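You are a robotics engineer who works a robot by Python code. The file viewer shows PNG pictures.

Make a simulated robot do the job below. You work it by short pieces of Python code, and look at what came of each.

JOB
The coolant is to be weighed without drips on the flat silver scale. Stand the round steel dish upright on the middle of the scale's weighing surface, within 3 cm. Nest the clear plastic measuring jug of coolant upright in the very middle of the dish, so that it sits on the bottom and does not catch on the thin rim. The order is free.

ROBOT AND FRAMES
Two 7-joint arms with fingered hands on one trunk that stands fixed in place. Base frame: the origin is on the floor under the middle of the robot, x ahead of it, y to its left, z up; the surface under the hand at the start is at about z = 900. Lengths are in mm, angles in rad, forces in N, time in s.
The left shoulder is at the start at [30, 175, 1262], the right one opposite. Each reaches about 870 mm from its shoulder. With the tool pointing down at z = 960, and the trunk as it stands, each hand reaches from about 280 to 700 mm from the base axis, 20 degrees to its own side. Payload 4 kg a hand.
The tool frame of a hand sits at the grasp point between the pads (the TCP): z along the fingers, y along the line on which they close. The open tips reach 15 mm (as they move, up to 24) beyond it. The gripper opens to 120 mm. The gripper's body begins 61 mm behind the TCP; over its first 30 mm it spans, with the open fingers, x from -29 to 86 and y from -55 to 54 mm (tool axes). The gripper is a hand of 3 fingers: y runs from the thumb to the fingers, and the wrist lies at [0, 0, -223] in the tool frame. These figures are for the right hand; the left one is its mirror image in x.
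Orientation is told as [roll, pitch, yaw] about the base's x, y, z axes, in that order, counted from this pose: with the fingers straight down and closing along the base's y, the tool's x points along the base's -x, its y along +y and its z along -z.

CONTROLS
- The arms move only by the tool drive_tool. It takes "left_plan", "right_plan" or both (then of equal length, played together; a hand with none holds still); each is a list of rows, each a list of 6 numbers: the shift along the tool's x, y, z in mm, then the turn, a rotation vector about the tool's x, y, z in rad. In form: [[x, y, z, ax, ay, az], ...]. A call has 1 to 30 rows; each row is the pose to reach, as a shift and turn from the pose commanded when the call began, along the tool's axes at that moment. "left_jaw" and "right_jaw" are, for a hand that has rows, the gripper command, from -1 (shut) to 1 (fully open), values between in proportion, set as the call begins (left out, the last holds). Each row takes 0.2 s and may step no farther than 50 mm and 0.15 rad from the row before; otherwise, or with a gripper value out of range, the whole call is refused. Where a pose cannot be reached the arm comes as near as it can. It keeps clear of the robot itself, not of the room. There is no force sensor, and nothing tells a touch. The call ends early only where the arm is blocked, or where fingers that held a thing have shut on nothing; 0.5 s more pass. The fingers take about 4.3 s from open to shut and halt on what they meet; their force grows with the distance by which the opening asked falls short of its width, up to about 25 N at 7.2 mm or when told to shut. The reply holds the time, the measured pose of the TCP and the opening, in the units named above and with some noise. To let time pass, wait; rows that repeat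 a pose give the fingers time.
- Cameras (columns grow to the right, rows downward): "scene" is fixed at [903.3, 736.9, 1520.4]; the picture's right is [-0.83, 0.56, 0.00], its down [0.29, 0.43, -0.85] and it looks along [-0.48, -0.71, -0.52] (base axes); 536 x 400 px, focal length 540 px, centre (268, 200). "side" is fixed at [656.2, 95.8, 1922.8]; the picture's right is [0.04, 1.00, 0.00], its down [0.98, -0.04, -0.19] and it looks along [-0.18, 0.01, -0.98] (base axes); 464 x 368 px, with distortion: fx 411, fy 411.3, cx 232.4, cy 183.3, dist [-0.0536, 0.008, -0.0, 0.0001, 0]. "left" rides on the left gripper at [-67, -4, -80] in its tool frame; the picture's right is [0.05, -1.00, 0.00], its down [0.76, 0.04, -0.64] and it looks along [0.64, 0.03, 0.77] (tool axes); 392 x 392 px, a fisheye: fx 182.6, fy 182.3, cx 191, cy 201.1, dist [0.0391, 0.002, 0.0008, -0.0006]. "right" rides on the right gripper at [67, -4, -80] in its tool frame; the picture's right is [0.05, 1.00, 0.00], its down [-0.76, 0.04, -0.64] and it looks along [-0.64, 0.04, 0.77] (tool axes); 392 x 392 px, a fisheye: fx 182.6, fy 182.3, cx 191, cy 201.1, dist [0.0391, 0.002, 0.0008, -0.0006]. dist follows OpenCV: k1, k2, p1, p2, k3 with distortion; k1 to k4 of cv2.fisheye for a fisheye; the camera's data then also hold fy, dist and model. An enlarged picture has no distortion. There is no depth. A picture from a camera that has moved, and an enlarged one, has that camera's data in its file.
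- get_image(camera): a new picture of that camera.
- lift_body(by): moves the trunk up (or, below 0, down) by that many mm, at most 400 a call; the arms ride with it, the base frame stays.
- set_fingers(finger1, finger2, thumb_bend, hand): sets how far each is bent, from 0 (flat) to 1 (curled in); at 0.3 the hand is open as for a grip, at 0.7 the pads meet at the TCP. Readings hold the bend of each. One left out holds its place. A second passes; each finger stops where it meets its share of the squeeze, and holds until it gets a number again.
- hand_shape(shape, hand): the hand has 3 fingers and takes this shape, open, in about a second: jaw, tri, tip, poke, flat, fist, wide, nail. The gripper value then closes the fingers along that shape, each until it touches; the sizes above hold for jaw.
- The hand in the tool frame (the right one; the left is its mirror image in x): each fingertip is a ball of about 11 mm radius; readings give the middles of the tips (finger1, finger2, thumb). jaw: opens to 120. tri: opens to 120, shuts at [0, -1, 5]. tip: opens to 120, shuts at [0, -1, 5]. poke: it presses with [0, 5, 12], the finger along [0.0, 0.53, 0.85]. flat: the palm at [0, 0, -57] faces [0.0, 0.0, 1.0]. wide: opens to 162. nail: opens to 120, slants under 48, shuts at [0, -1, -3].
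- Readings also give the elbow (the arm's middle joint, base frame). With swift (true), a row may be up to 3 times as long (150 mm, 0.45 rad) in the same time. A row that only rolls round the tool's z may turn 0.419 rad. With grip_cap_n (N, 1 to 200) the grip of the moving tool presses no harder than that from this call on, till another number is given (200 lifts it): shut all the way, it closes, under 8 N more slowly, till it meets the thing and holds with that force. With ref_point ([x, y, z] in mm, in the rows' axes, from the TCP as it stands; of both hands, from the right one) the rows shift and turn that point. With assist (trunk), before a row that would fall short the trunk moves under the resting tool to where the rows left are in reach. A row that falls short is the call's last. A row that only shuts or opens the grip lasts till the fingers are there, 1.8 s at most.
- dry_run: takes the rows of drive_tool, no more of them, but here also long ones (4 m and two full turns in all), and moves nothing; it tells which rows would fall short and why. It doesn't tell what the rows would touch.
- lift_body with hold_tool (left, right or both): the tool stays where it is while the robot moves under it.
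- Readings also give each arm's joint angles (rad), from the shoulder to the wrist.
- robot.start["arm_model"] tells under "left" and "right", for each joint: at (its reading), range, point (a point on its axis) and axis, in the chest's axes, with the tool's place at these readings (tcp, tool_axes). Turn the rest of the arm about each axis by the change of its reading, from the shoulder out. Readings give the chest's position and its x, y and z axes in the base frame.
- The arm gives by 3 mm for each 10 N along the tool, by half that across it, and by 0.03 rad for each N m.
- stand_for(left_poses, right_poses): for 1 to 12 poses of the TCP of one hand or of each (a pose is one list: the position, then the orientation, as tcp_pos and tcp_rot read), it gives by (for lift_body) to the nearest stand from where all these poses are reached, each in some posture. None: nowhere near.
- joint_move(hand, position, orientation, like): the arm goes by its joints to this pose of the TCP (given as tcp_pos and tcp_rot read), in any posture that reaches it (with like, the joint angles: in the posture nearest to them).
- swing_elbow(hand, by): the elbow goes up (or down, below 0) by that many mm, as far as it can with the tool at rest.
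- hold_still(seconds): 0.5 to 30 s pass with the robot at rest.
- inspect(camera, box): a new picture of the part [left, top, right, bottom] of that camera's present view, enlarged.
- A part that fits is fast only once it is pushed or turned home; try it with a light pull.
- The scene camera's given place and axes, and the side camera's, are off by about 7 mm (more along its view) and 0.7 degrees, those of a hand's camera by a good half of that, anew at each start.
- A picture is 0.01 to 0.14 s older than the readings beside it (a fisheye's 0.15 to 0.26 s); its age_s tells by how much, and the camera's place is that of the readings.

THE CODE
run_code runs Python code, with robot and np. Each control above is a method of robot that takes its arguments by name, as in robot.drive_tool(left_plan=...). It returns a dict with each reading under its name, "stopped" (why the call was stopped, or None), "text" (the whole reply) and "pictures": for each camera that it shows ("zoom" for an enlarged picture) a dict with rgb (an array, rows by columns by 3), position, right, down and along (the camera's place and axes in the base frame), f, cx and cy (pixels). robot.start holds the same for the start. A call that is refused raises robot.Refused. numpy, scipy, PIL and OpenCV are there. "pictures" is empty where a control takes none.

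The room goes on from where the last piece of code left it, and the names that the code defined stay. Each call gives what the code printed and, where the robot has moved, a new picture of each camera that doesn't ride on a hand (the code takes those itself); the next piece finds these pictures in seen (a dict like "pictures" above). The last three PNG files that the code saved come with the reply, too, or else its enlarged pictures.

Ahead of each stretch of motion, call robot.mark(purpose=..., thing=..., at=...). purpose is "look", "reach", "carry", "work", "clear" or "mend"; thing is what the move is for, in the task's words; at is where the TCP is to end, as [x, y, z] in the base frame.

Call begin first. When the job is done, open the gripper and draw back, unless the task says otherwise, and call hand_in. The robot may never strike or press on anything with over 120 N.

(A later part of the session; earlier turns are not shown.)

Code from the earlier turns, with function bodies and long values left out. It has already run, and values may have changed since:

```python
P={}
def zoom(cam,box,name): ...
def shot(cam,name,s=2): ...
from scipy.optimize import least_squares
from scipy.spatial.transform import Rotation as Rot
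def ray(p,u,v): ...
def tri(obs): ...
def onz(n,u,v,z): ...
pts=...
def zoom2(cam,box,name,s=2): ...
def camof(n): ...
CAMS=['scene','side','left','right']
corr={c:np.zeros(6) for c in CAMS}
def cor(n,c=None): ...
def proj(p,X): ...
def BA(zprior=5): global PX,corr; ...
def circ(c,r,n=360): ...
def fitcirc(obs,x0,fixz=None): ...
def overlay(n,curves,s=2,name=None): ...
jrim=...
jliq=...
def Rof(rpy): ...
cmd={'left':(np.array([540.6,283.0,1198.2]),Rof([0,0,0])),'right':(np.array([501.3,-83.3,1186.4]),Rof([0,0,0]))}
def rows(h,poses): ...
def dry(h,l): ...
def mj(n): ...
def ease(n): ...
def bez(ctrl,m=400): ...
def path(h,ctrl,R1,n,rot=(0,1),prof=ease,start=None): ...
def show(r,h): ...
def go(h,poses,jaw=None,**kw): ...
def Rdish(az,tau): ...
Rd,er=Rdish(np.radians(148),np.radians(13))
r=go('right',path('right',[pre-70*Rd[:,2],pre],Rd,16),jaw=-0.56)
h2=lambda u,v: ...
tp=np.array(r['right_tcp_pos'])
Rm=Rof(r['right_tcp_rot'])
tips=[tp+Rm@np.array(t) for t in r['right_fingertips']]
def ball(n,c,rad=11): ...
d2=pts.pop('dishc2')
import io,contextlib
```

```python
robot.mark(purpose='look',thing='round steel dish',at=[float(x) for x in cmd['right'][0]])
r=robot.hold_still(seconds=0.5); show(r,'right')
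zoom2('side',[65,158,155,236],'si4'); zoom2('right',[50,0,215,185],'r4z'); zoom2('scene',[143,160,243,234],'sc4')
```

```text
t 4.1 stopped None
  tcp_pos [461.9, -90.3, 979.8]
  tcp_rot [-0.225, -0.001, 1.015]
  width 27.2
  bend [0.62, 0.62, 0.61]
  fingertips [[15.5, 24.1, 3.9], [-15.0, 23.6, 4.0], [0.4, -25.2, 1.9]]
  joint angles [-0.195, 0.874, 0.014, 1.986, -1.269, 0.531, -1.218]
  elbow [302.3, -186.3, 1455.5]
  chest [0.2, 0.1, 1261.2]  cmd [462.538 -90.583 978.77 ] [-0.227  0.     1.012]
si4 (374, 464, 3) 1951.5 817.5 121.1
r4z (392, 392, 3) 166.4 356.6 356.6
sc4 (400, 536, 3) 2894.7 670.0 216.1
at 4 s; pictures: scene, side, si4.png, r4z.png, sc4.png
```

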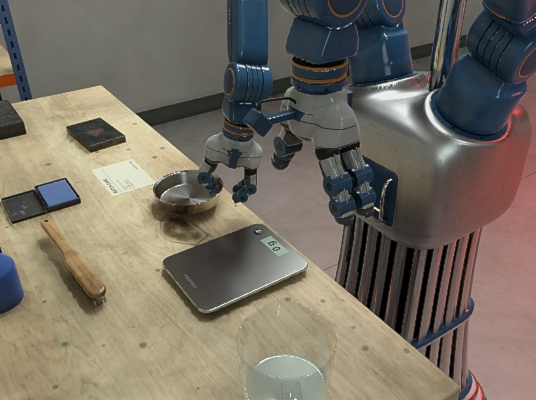

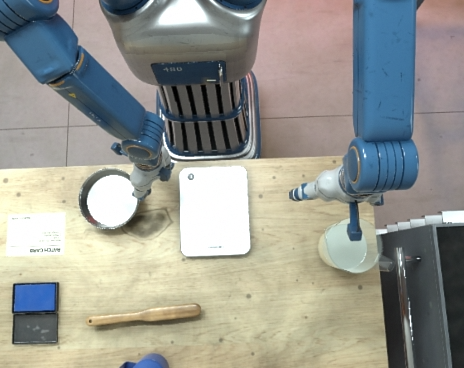

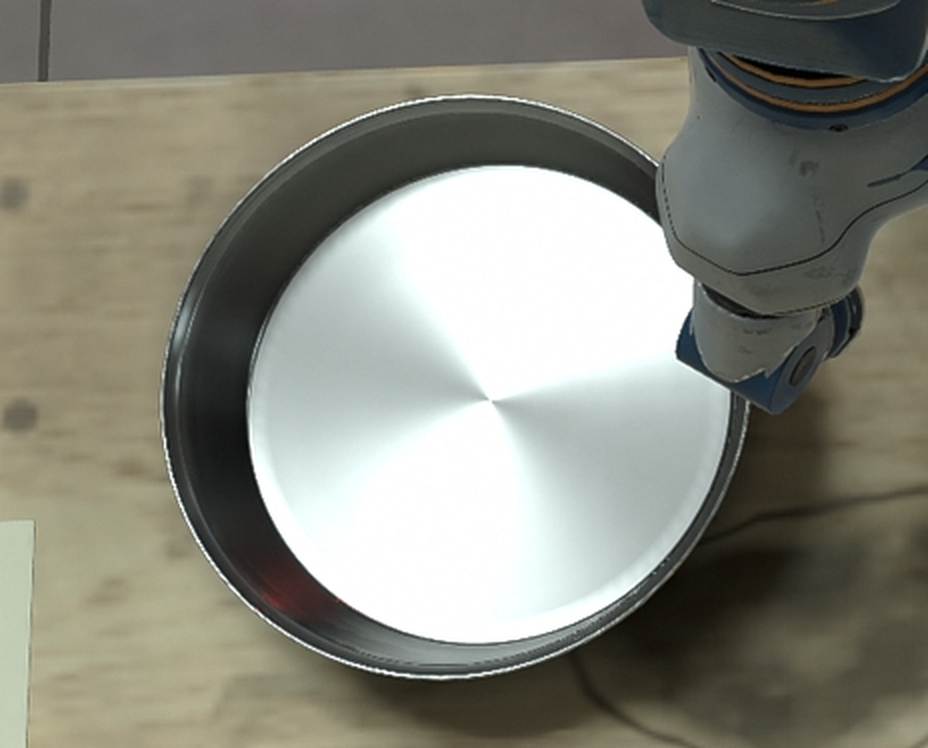

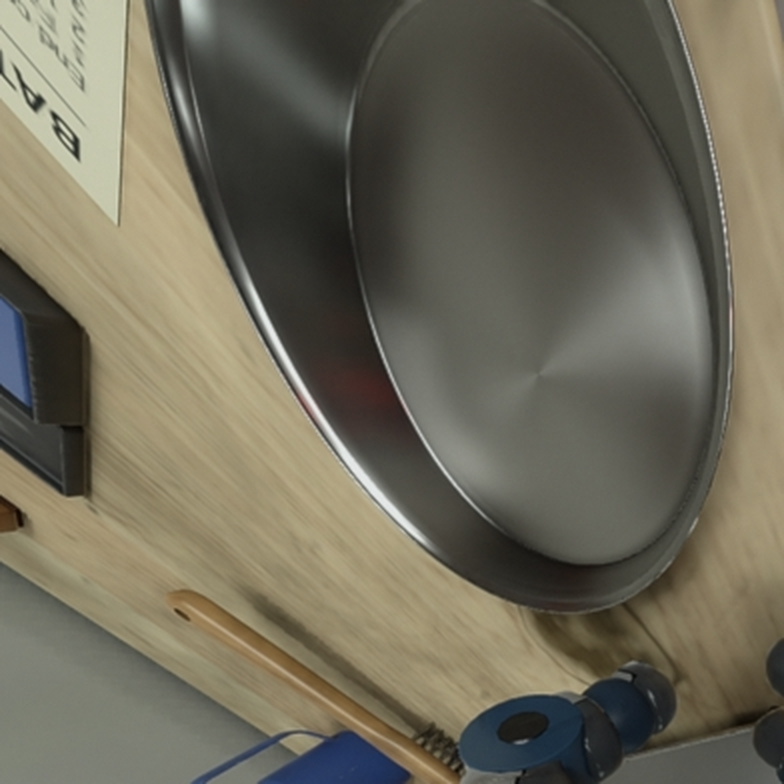

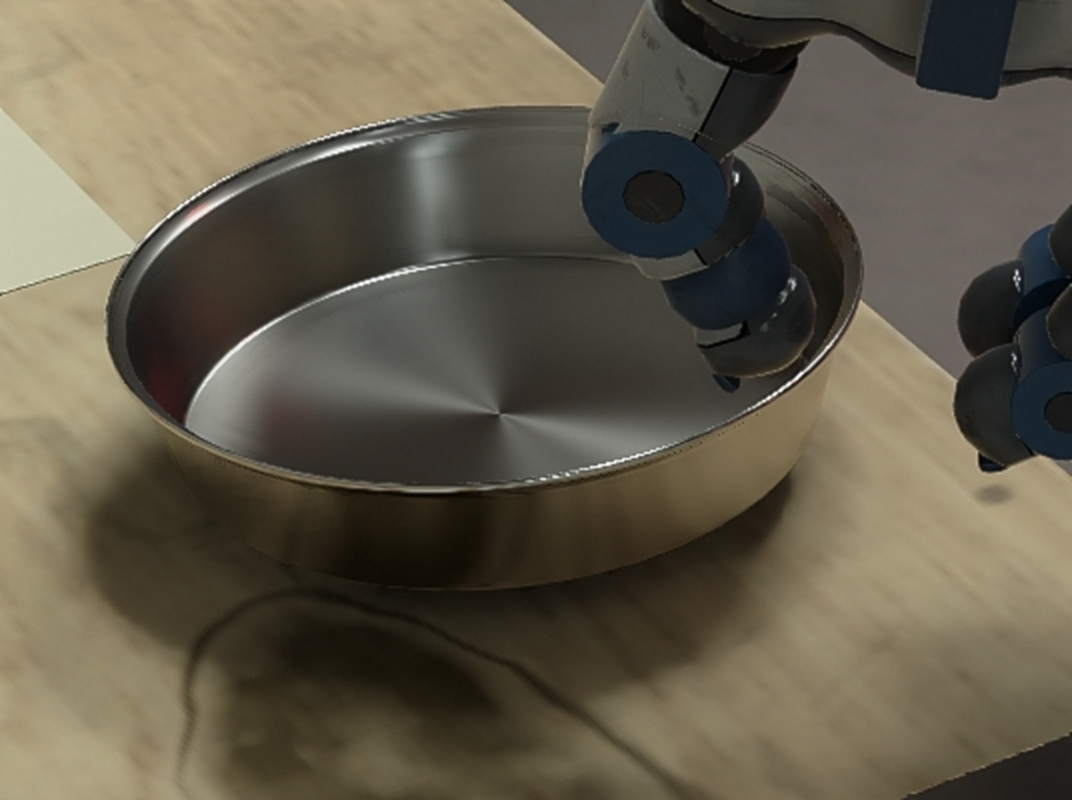

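```python
d3=[('sc4',*h2(499,413)),('si4',*h2(491,400)),('r4z',*h2(539,374))]
for n,u,v in d3: print(n,P[n]['age_s'],onz(cor(n),u,v,909.4))
pts['dishc3']=d3
pts['card3'].append(('r4z',*h2(118,226)))
pts['knot7']=[('sc4',*h2(994,495)),('r1',*h2(476,160))]
tp=np.array([462.3,-90.0,979.3]);Rm=Rof(r['right_tcp_rot'])
KN={'tip2':tp+Rm@[-15,23.8,4],'tip1':tp+Rm@[15,23.8,4],'tipt':tp+Rm@[0,-25.2,1.9]}
pts['tip2']=[('sc4',*h2(1011,408))];pts['tip1']=[('sc4',*h2(1014,317))];pts['tipt']=[('sc4',*h2(755,316))]
def BA(zprior=3,verbose=True):
    global corr,PX,ZT
    keys=list(pts); X0=np.array([KN[k] if k in KN else tri(pts[k])[0] for k in keys])
    raw={}
    for k in keys:
        for n,u,v in pts[k]:
            p=P[n];R=np.array([p['right'],p['down'],p['along']]).T; raw[(n,u,v)]=(p['position'],R,np.linalg.solve(R,ray(p,u,v)[1]))
    def res(x):
        cs={c:x[6*i:6*i+6] for i,c in enumerate(CAMS)}; zt=x[24]; X=x[25:].reshape(-1,3); r=[]
        Rs={c:Rot.from_rotvec(cs[c][3:]).as_matrix() for c in CAMS}
        for c in CAMS:
            s=1 if c in('scene','side') else .55
            r+=list(cs[c][:3]/(np.array([4,4,7])*s))+list(cs[c][3:]/(0.008*s))
        r.append((zt-900)/zprior)
        for k,Xk in zip(keys,X):
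            if k[:4] in('knot','card'): r.append((Xk[2]-zt)/0.2)
            if k in KN: r+=list((Xk-KN[k])/1.0)
            for n,u,v in pts[k]:
                o,R,dc=raw[(n,u,v)];c=camof(n); d=R@Rs[c]@dc; d/=np.linalg.norm(d); e=Xk-o-R@cs[c][:3]; r+=list((e-d*(e@d))/0.8)
        return np.array(r)
    s=least_squares(res,np.r_[np.zeros(24),900,X0.ravel()],x_scale='jac')
    corr={c:s.x[6*i:6*i+6] for i,c in enumerate(CAMS)}; ZT=s.x[24]
    PX=dict(zip(keys,s.x[25:].reshape(-1,3)))
    print('cost',s.cost,'ztable',s.x[24])
    for c in CAMS: print(c,corr[c][:3],np.degrees(corr[c][3:]))
    if verbose:
        for k in keys: print(k,PX[k],PX[k]-KN[k] if k in KN else tri([(cor(n),u,v) for n,u,v in pts[k]])[1])
BA()
```

```text
sc4 0.089 [ 491.975 -201.432  909.4  ]
si4 0.096 [ 490.897 -201.839  909.4  ]
r4z 0.212 [ 491.801 -203.311  909.4  ]
cost 24.083754773845577 ztable 900.5377609376612
scene [-4.513 -5.291  7.665] [ 0.033 -0.629 -0.02 ]
side [ 1.056 -1.776 -0.454] [ 0.134 -0.326  0.303]
left [-0.272 -0.258 -1.147] [ 0.073 -0.176 -0.136]
right [-1.174  2.013 -3.986] [ 0.096 -0.078 -0.247]
dishc [ 532.804 -135.755  912.524] [0.25  0.336 0.319 0.302]
dTL [430.383  20.737 919.511] [0.315 0.61  0.462 0.284]
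dTR [430.261  80.49  919.477] [0.323 0.389 0.174 0.533]
dBR [454.344  80.58  919.812] [0.646 0.543 0.245 0.754]
dBL [454.43   20.661 919.446] [0.207 0.617 0.288 0.291]
knot1 [495.218 167.633 900.538] [0.24  0.309 0.234 0.379]
knot2 [644.947 -29.09  900.478] [0.418 0.556 0.568 0.449]
knot3 [447.995 204.233 900.512] [0.601 1.583 0.184 1.267]
knot4 [447.399 280.093 900.569] [0.656 0.457 0.635]
knot5 [459.371 322.173 900.531] [0.031 0.031]
knot6 [412.716 361.188 900.559] [0.366 0.559 0.531]
card1 [ 517.835 -475.281  900.525] [0.271 0.271]
card2 [ 518.449 -326.1    900.599] [0.291 1.189 1.106 0.327 0.347]
card3 [ 623.65  -326.659  900.517] [0.4   0.51  0.972 0.399]
card4 [ 622.154 -476.463  900.583] [0.121 0.479 0.471]
dishc3 [ 491.823 -203.372  912.867] [0.382 0.543 0.238]
knot7 [ 415.225 -138.362  900.509] [0.232 0.232]
tip2 [451.528 -65.39  969.766] [ 0.259  0.09  -0.34 ]
tip1 [435.405 -91.272 970.564] [-0.035 -0.308  0.488]
tipt [ 483.783 -102.775  982.236] [ 0.258  0.413 -0.834]
at 4 s; pictures: none, as the robot has not moved
```

```python
dc=np.array([491.8,-203.4,933.0])
gd=dc+71.3*er
robot.mark(purpose='reach',thing='round steel dish',at=[float(x) for x in gd])
pp=path('right',[gd-52*Rd[:,2],gd-52*Rd[:,2],gd-40*Rd[:,2],gd],Rd,10)
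print(np.array([Rd.T@(p-gd) for p,_ in pp]))
r=go('right',pp)
zoom2('right',[100,110,290,290],'r5z')
zoom2('scene',[143,150,263,240],'sc5')
```

```text
[[-77.171   2.563 -47.753]
 [-68.474   2.274 -48.229]
 [-54.927   1.824 -48.942]
 [-37.848   1.257 -49.673]
 [-18.907   0.628 -49.589]
 [ -2.526   0.084 -42.111]
 [ -0.116   0.004 -25.291]
 [ -0.003   0.    -11.718]
 [ -0.      0.     -3.003]
 [  0.      0.      0.   ]]
t 6.5 stopped None
  tcp_pos [433.3, -165.5, 933.5]
  tcp_rot [-0.225, 0.0, 1.015]
  width 27.2
  bend [0.62, 0.62, 0.61]
  fingertips [[15.5, 24.1, 3.9], [-15.0, 23.6, 4.0], [0.4, -25.2, 1.9]]
  joint angles [-0.122, 0.894, -0.154, 2.115, -1.714, 0.353, -0.892]
  elbow [310.4, -207.8, 1439.7]
  chest [0.2, 0.2, 1261.2]  cmd [ 431.334 -165.617  933.   ] [-0.227  0.     1.012]
r5z (392, 392, 3) 317.9 186.0 198.4
sc5 (400, 536, 3) 2400.2 556.9 222.2
at 6 s; pictures: scene, side, r5z.png, sc5.png
```

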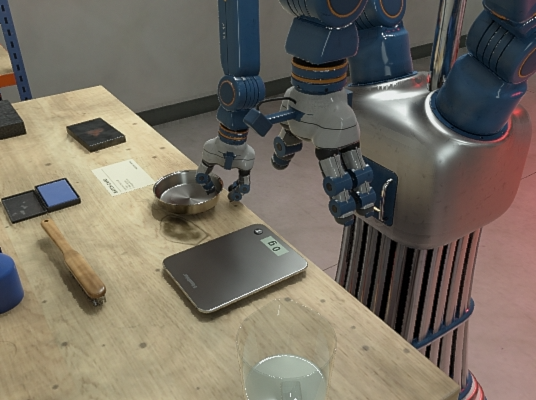

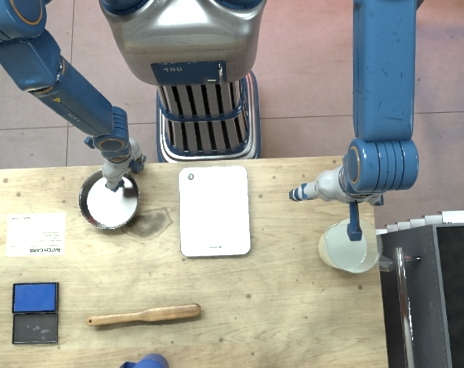

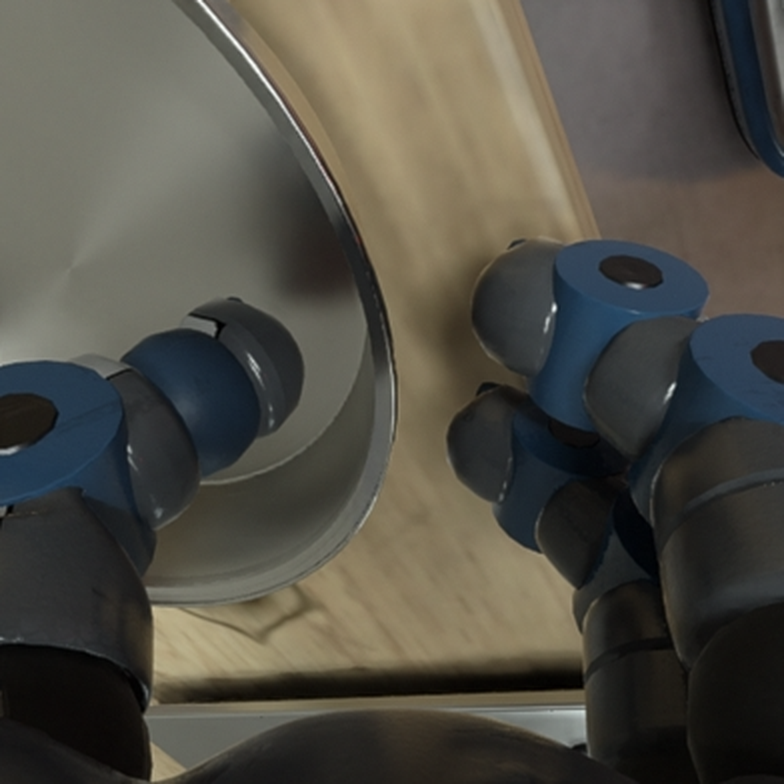

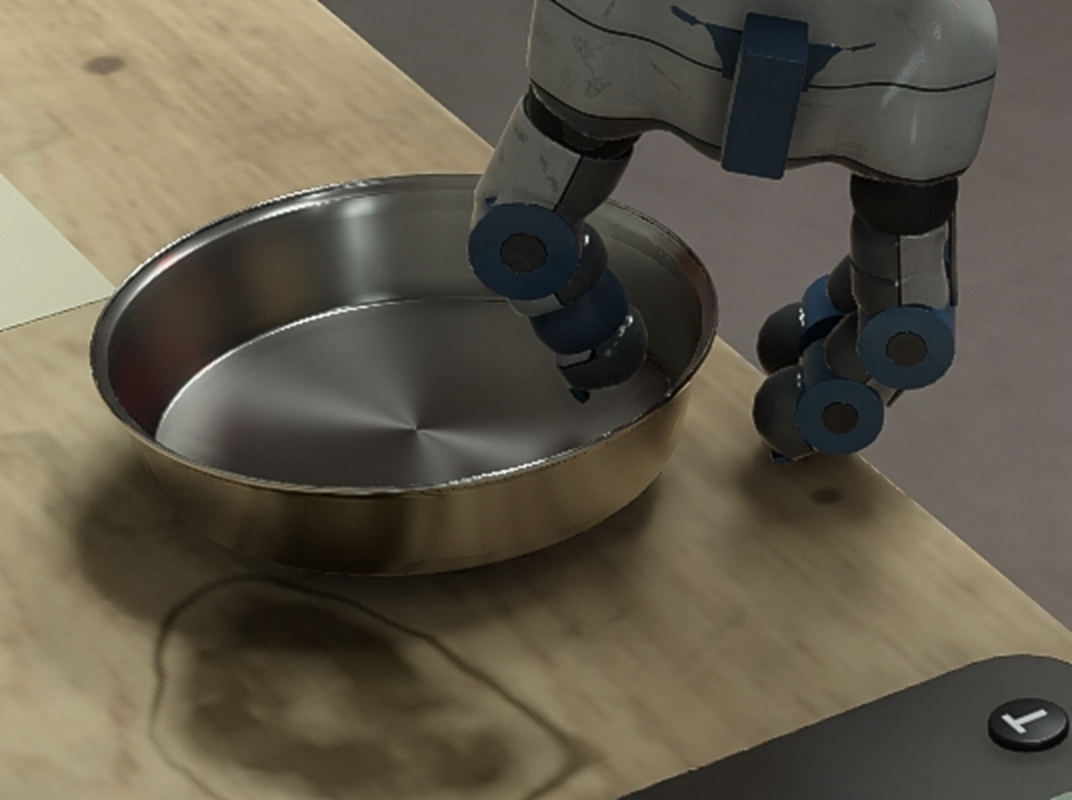

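```python
r=go('right',[cmd['right']],jaw=-1)
zoom2('right',[100,110,290,290],'r6z')
zoom2('scene',[143,150,263,240],'sc6')
```

```text
t 8.8 stopped None
  tcp_pos [433.1, -165.2, 933.8]
  tcp_rot [-0.223, 0.0, 1.015]
  width 2.4
  bend [0.74, 0.74, 0.69]
  fingertips [[15.2, 7.6, 6.3], [-15.0, 7.2, 5.6], [-0.3, -11.0, 2.2]]
  joint angles [-0.124, 0.892, -0.154, 2.117, -1.709, 0.353, -0.895]
  elbow [309.5, -210.1, 1443.0]
  chest [0.5, -0.0, 1261.2]  cmd [ 431.334 -165.617  933.   ] [-0.227  0.     1.012]
r6z (392, 392, 3) 317.9 186.0 198.4
sc6 (400, 536, 3) 2400.2 556.9 222.2
at 9 s; pictures: scene, side, r6z.png, sc6.png
```

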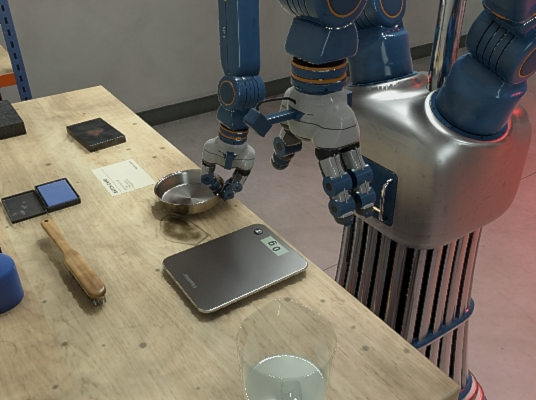

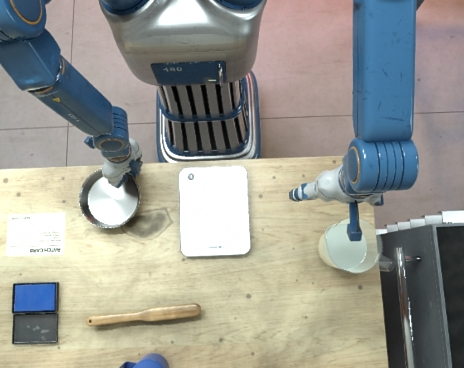

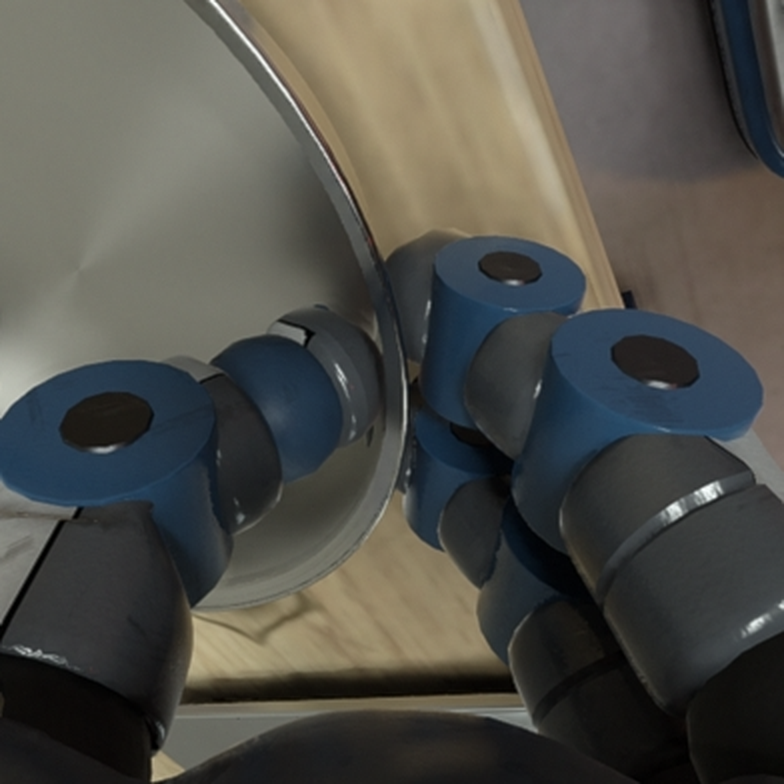

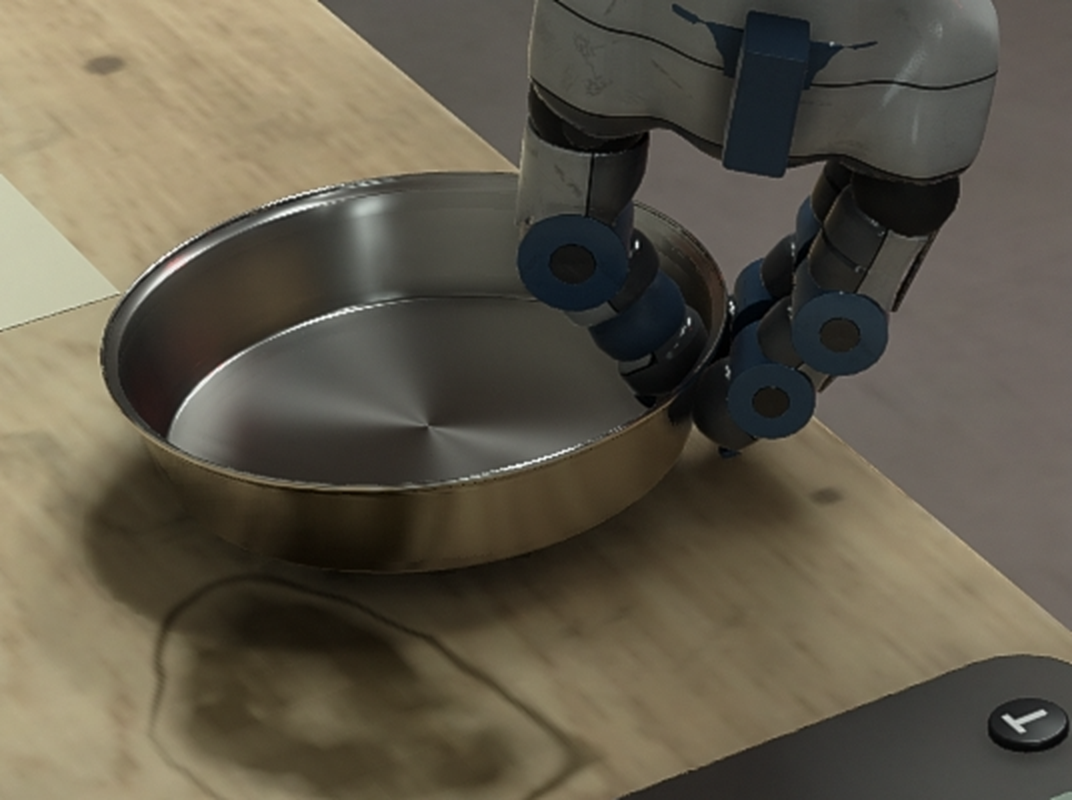

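```python
pl=np.array([538,50.7,952.0])+70.5*er
robot.mark(purpose='carry',thing='round steel dish',at=[float(x) for x in pl])
r=go('right',path('right',[gd+[0,0,50],gd+[8,35,70]],Rd,8))
zoom2('right',[100,110,290,290],'r7z')
zoom2('scene',[143,135,263,225],'sc7')
zoom2('side',[75,165,165,243],'si7')
```

```text
t 10.8 stopped None
  tcp_pos [440.6, -130.1, 1002.9]
  tcp_rot [-0.223, 0.0, 1.015]
  width 2.2
  bend [0.74, 0.74, 0.69]
  fingertips [[15.2, 7.6, 6.3], [-15.0, 7.2, 5.6], [-0.4, -11.5, 2.7]]
  joint angles [-0.171, 0.737, -0.031, 2.119, -1.281, 0.485, -1.257]
  elbow [277.5, -213.7, 1481.9]
  chest [0.5, -0.0, 1261.2]  cmd [ 439.334 -130.617 1003.   ] [-0.227  0.     1.012]
r7z (392, 392, 3) 317.9 186.0 198.4
sc7 (400, 536, 3) 2400.2 556.9 288.9
si7 (374, 464, 3) 1953.6 769.9 87.6
at 11 s; pictures: scene, side, r7z.png, sc7.png, si7.png
```

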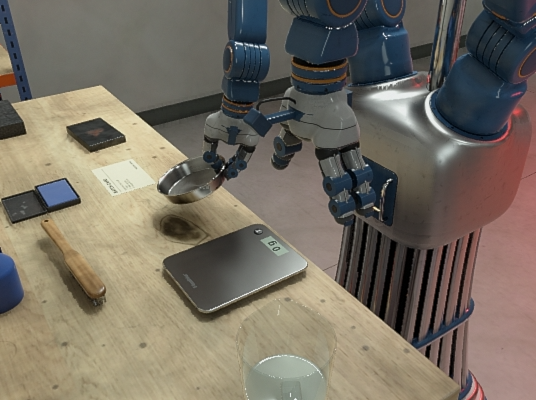

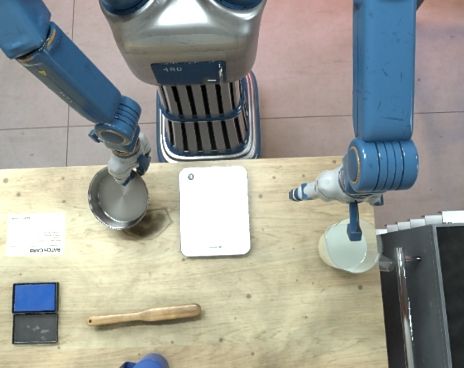

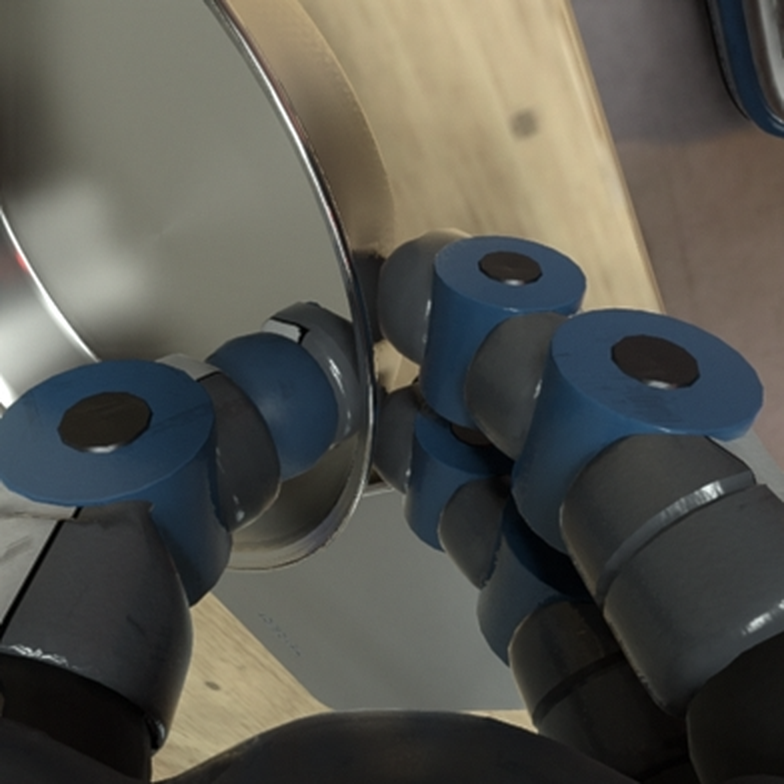

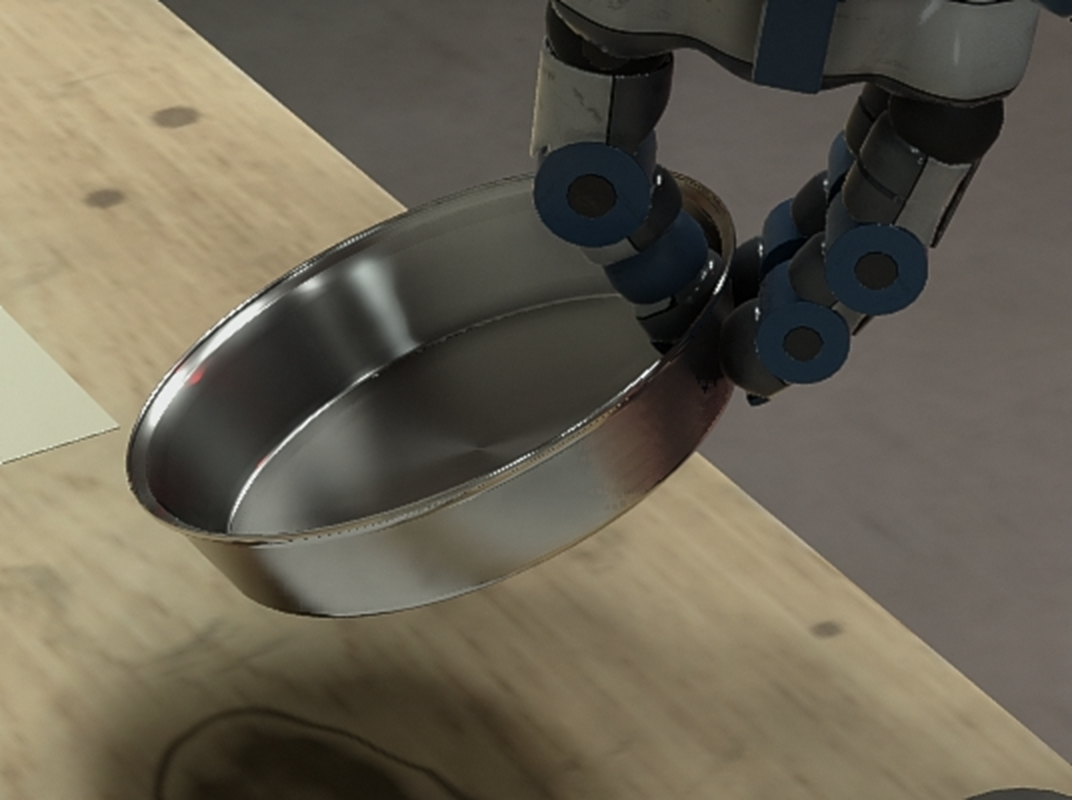

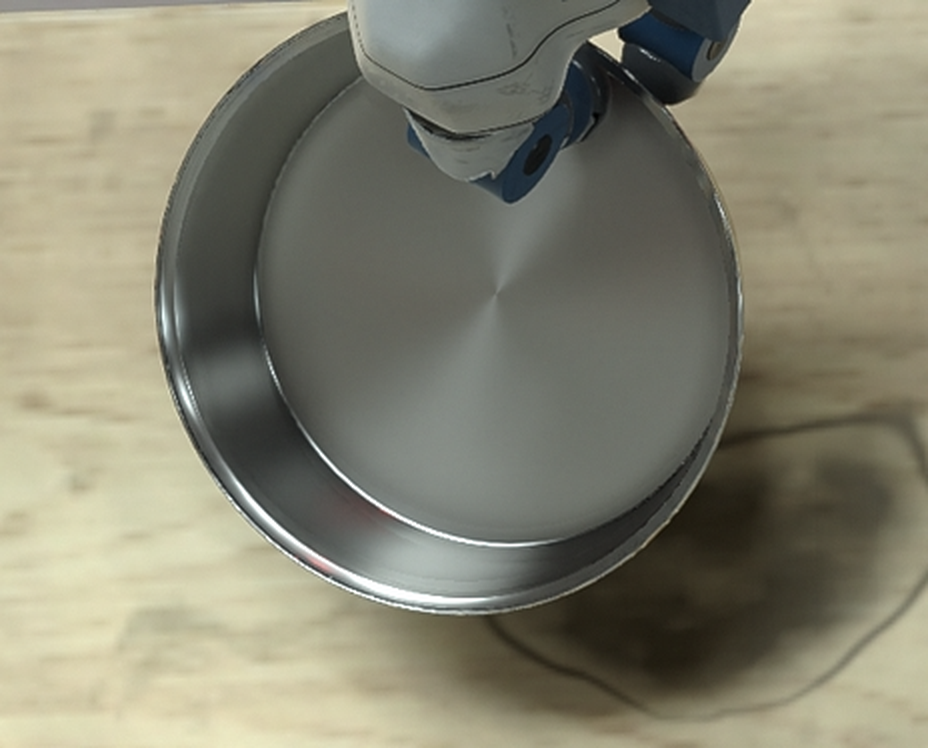

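```python
def circ3(x,rad,h,n=1440):
    R=Rot.from_rotvec([x[3],x[4],0]).as_matrix(); return circ([0,0,h],rad,n)@R.T+x[:3]
def fitpose(obs,cpts,x0,hc=12.2):
    # obs: (name, scale, radius, height, pts); origin = base centre
    def res(x):
        r=[]
        for n,s,rad,h,l in obs:
            p=cor(n);C=circ3(x,rad,h);uv=proj(p,C)
            for u,v in l:
                q=np.array([(u+.5)/s-.5,(v+.5)/s-.5]); i=min(np.argmin(np.linalg.norm(uv-q,axis=1)),1438)
                t=uv[i+1]-uv[i]; t/=np.linalg.norm(t); e=q-uv[i]
                r.append((t[0]*e[1]-t[1]*e[0])*((C[i]-p['position'])@p['along'])/p['f'])
        for n,u,v in cpts:
            o,d=ray(cor(n),u,v);e=circ3(x,0,hc,2)[0]-o;r+=list(e-d*(e@d))
        return np.array(r)
    s=least_squares(res,np.array(x0,float),x_scale=[1,1,1,.01,.01]);print('pose',s.x[:3],'tilt deg',np.degrees(s.x[3:]),'res',s.fun.round(1));return s.x
xd=fitpose([('sc7',2,75.3,41,[(125,462),(260,545),(737,245),(400,213),(560,450)]),('si7',2,75.3,41,[(155,300),(470,615),(745,310),(255,62)]),('si7',2,63.3,12.2,[(256,290),(505,545)]),('r7z',2,75.3,41,[(374,400),(255,571),(292,110)])],[('sc7',*h2(478,450)),('si7',*h2(497,293))],[495,-163,950,0.15,0.28])
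overlay('sc7',[circ3(xd,75.3,41,90),circ3(xd,63.3,12.2,90),circ3(xd,50,0,90)])
zoom2('left',[325,110,392,215],'l7')
overlay('l7',[circ3(xd,75.3,41,60),circ3(xd,50,0,60)])
Rt=Rot.from_rotvec([xd[3],xd[4],0]).as_matrix()
Rl=Rt.T@Rd; off=Rt.T@(xd[:3]-cmd['right'][0]); print('offset when level',off)
pl=np.array([538,50.7,919.4])-off
print(pl,robot.dry_run(right_plan=rows('right',path('right',[cmd['right'][0]+[15,80,10],pl+[0,0,60],pl+[0,0,20]],Rl,12)+[(pl,Rl),(pl-100*Rl[:,2],Rl)]))['text'])
```

```text
pose [ 487.54  -161.188  952.792] tilt deg [ 8.962 16.566] res [ 0.8  0.1 -0.2 -0.1  0.7 -0.  -0.7 -0.1  0.9  0.2 -0.1 -0.4  1.1  0.3
 -0.9 -0.1  0.8  0.5 -0.2 -0. ]
l7 (392, 392, 3) 173.0 20.9 370.7
offset when level [ 59.781 -36.833 -29.135]
[478.219  87.533 948.535] every row is in reach
right fingertips at the last pose, as now bent (base frame): [[422.0, 103.0, 1025.0], [437.0, 129.0, 1025.0], [442.0, 107.0, 1038.0]]
at 11 s; pictures: scene, side, ov_sc7.png, l7.png, ov_l7.png
```

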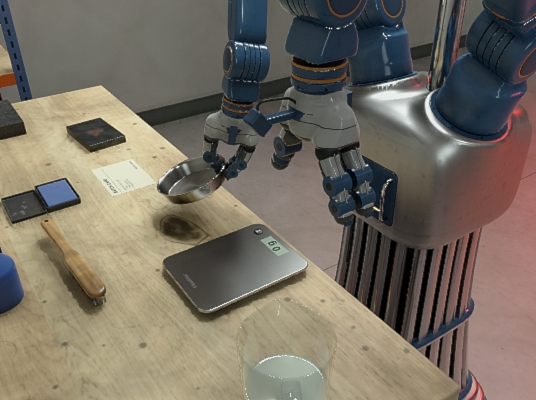

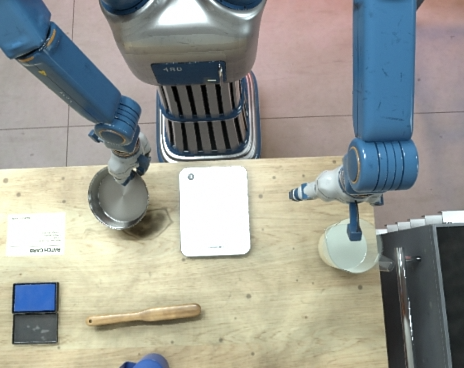

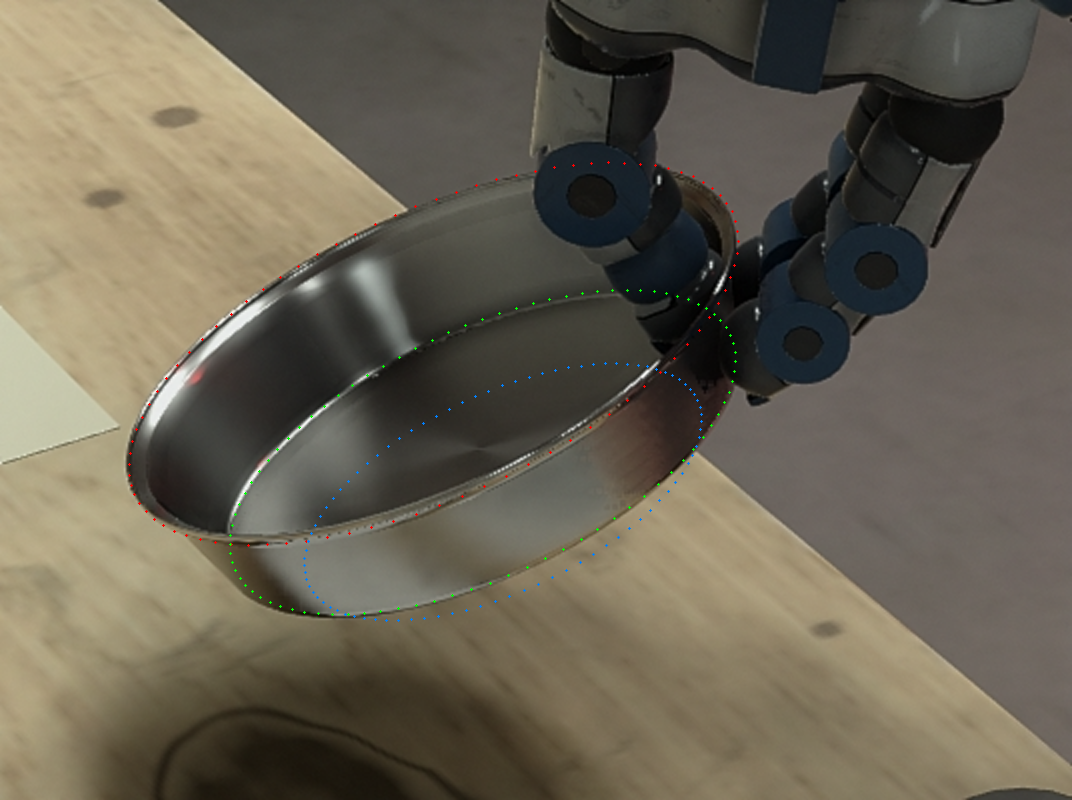

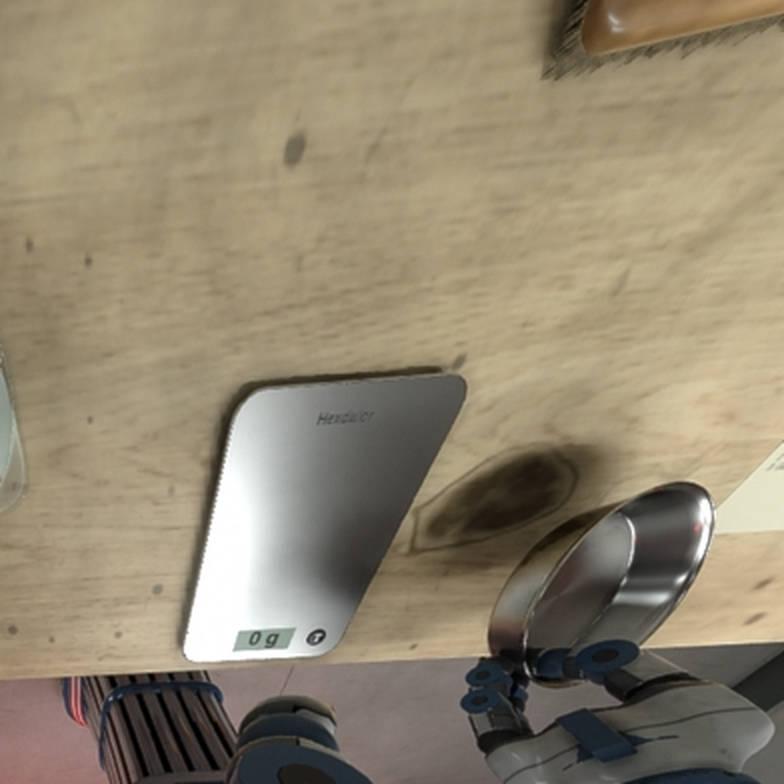

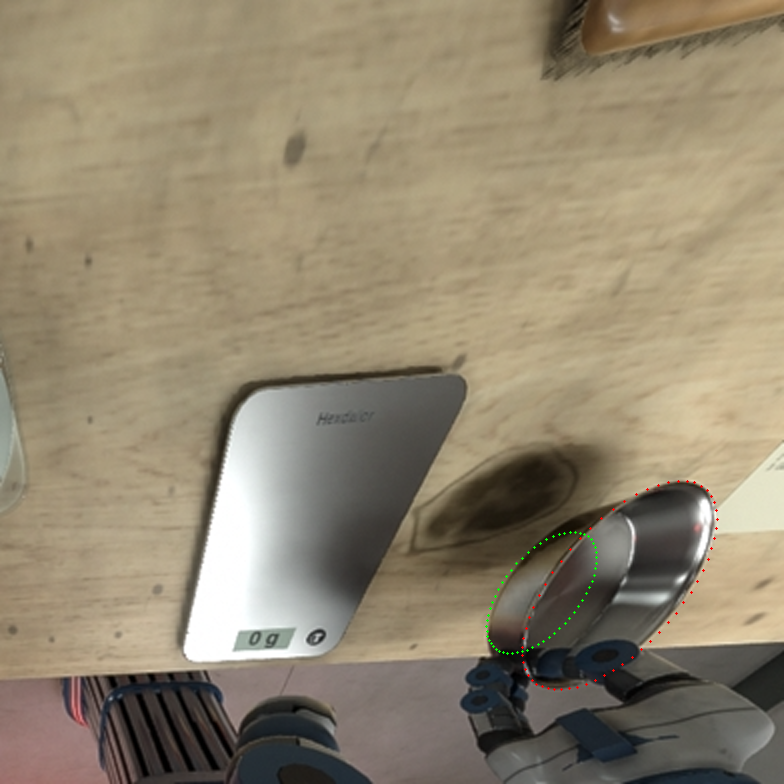

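```python
Rl=Rot.from_rotvec(-0.68*np.array([xd[3],xd[4],0])).as_matrix()@Rd
pl=np.array([478.0,87.7,949.5])
robot.mark(purpose='carry',thing='round steel dish',at=[float(x) for x in pl])
r=go('right',path('right',[cmd['right'][0]+[15,80,10],pl+[0,0,70],pl+[0,0,24]],Rl,14,rot=(0,0.8)))
zoom2('right',[100,110,290,290],'r8z')
zoom2('scene',[175,195,315,300],'sc8')
zoom2('side',[165,165,275,260],'si8')
```

```text
t 14.0 stopped None
  tcp_pos [478.7, 87.4, 974.7]
  tcp_rot [-0.45, -0.016, 1.017]
  width 2.2
  bend [0.74, 0.74, 0.69]
  fingertips [[15.2, 7.6, 6.3], [-15.0, 7.2, 5.6], [-0.4, -11.5, 2.7]]
  joint angles [-0.6, 1.176, 0.033, 1.656, -1.255, 0.768, -0.906]
  elbow [295.9, -36.4, 1413.2]
  chest [0.5, 0.3, 1261.2]  cmd [478.   87.7 973.5] [-0.45  -0.014  1.014]
r8z (392, 392, 3) 317.9 186.0 198.4
sc8 (400, 536, 3) 2057.3 355.6 19.0
si8 (374, 464, 3) 1614.0 280.9 71.8
at 14 s; pictures: scene, side, r8z.png, sc8.png, si8.png
```

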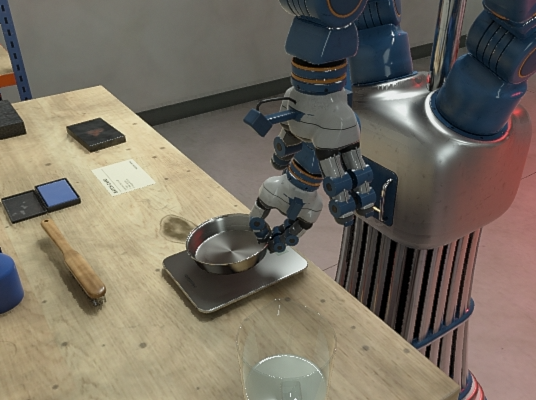

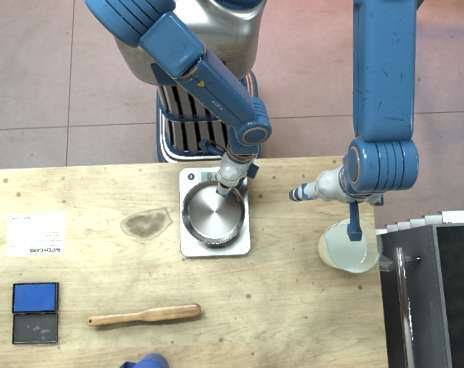

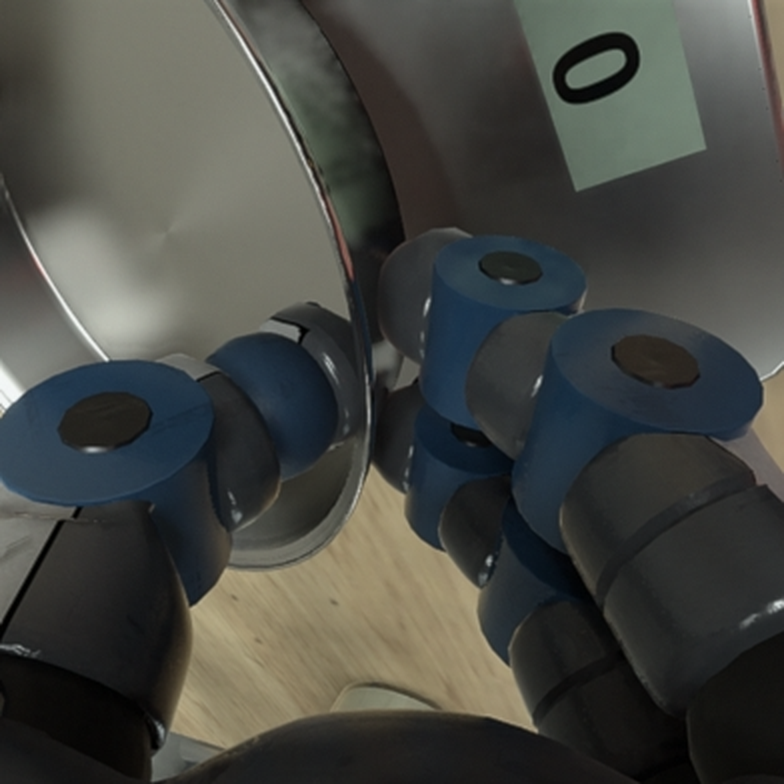

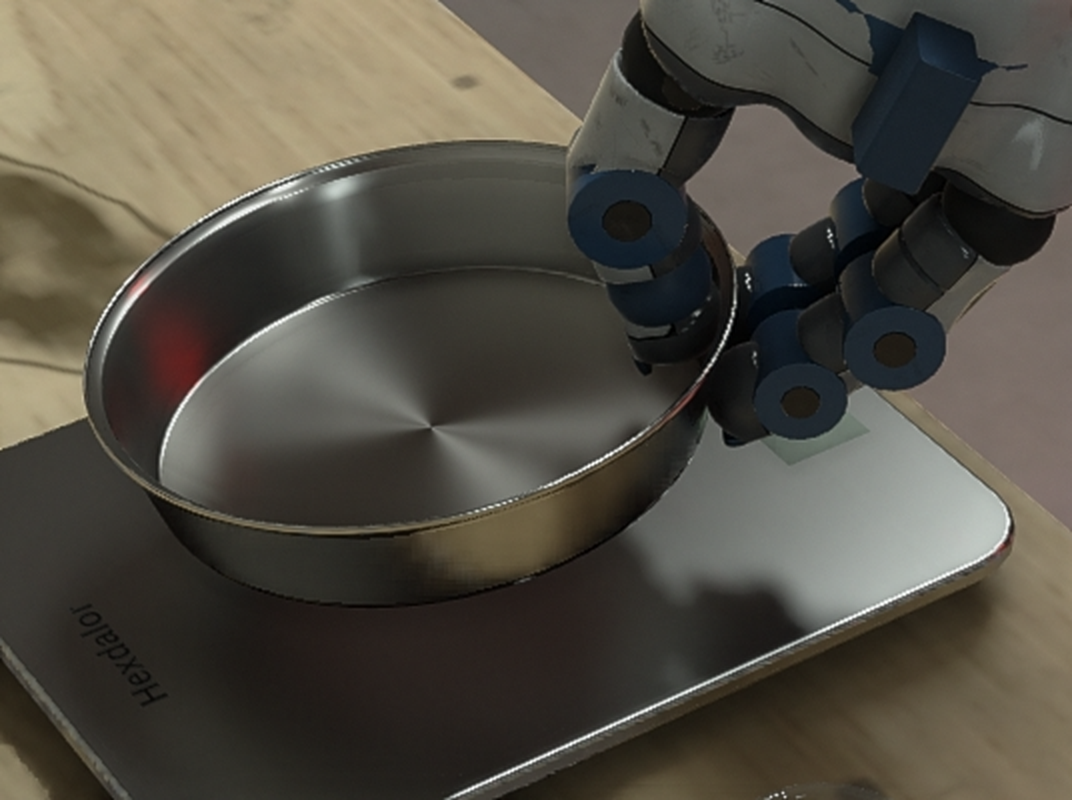

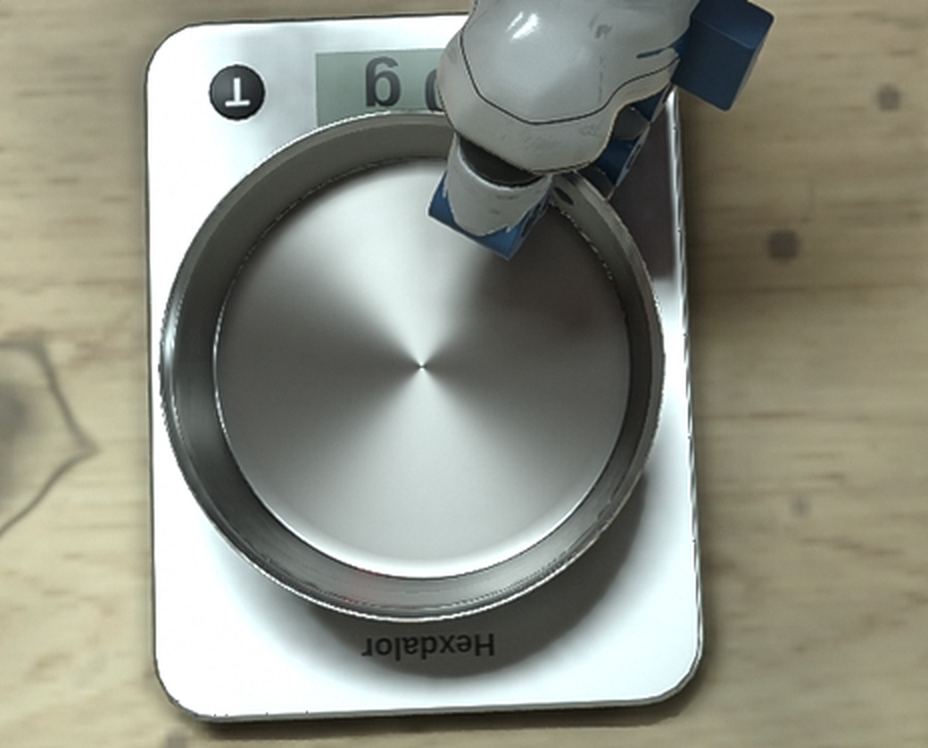

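```python
xd2=fitpose([('sc8',2,75.3,41,[(82,385),(360,535),(740,290),(490,140)]),('si8',2,75.3,41,[(159,370),(410,621),(666,360),(400,112)]),('si8',2,63.3,12.2,[(214,368),(421,577),(630,366)])],[('sc8',*h2(433,427)),('si8',*h2(421,367))],[535,52,937,0.05,0.1])
Rt2=Rot.from_rotvec([xd2[3],xd2[4],0]).as_matrix()
off=Rt2.T@(xd2[:3]-cmd['right'][0]); pl=np.array([538,50.7,919.0])-off; print(off,pl)
assert np.linalg.norm(pl-[478,87.7,949])<4
robot.mark(purpose='carry',thing='round steel dish',at=[float(x) for x in pl])
r=go('right',path('right',[pl],Rl,7))
zoom2('right',[100,30,340,270],'r9z')
zoom2('scene',[175,195,315,300],'sc9')
```

```text
pose [534.074  53.077 935.562] tilt deg [3.377 5.651] res [ 0.4 -0.1 -0.   0.2 -0.2 -0.4 -0.1 -0.2  0.2  0.1  0.2  0.2 -0.4  0.3
 -0.1  0.1  0. ]
[ 59.435 -36.632 -30.133] [478.565  87.332 949.133]
t 15.9 stopped None
  tcp_pos [478.7, 88.2, 951.3]
  tcp_rot [-0.454, -0.014, 1.018]
  width 2.4
  bend [0.74, 0.74, 0.69]
  fingertips [[15.1, 7.5, 4.8], [-14.2, 9.4, 6.6], [-0.4, -11.5, 2.7]]
  joint angles [-0.604, 1.234, 0.01, 1.632, -1.286, 0.738, -0.866]
  elbow [296.3, -28.6, 1393.0]
  chest [0.5, 0.2, 1261.2]  cmd [478.565  87.332 949.133] [-0.45  -0.014  1.014]
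r9z (392, 392, 3) 134.9 102.5 289.1
sc9 (400, 536, 3) 2057.3 355.6 19.0
at 16 s; pictures: scene, side, r9z.png, sc9.png
```

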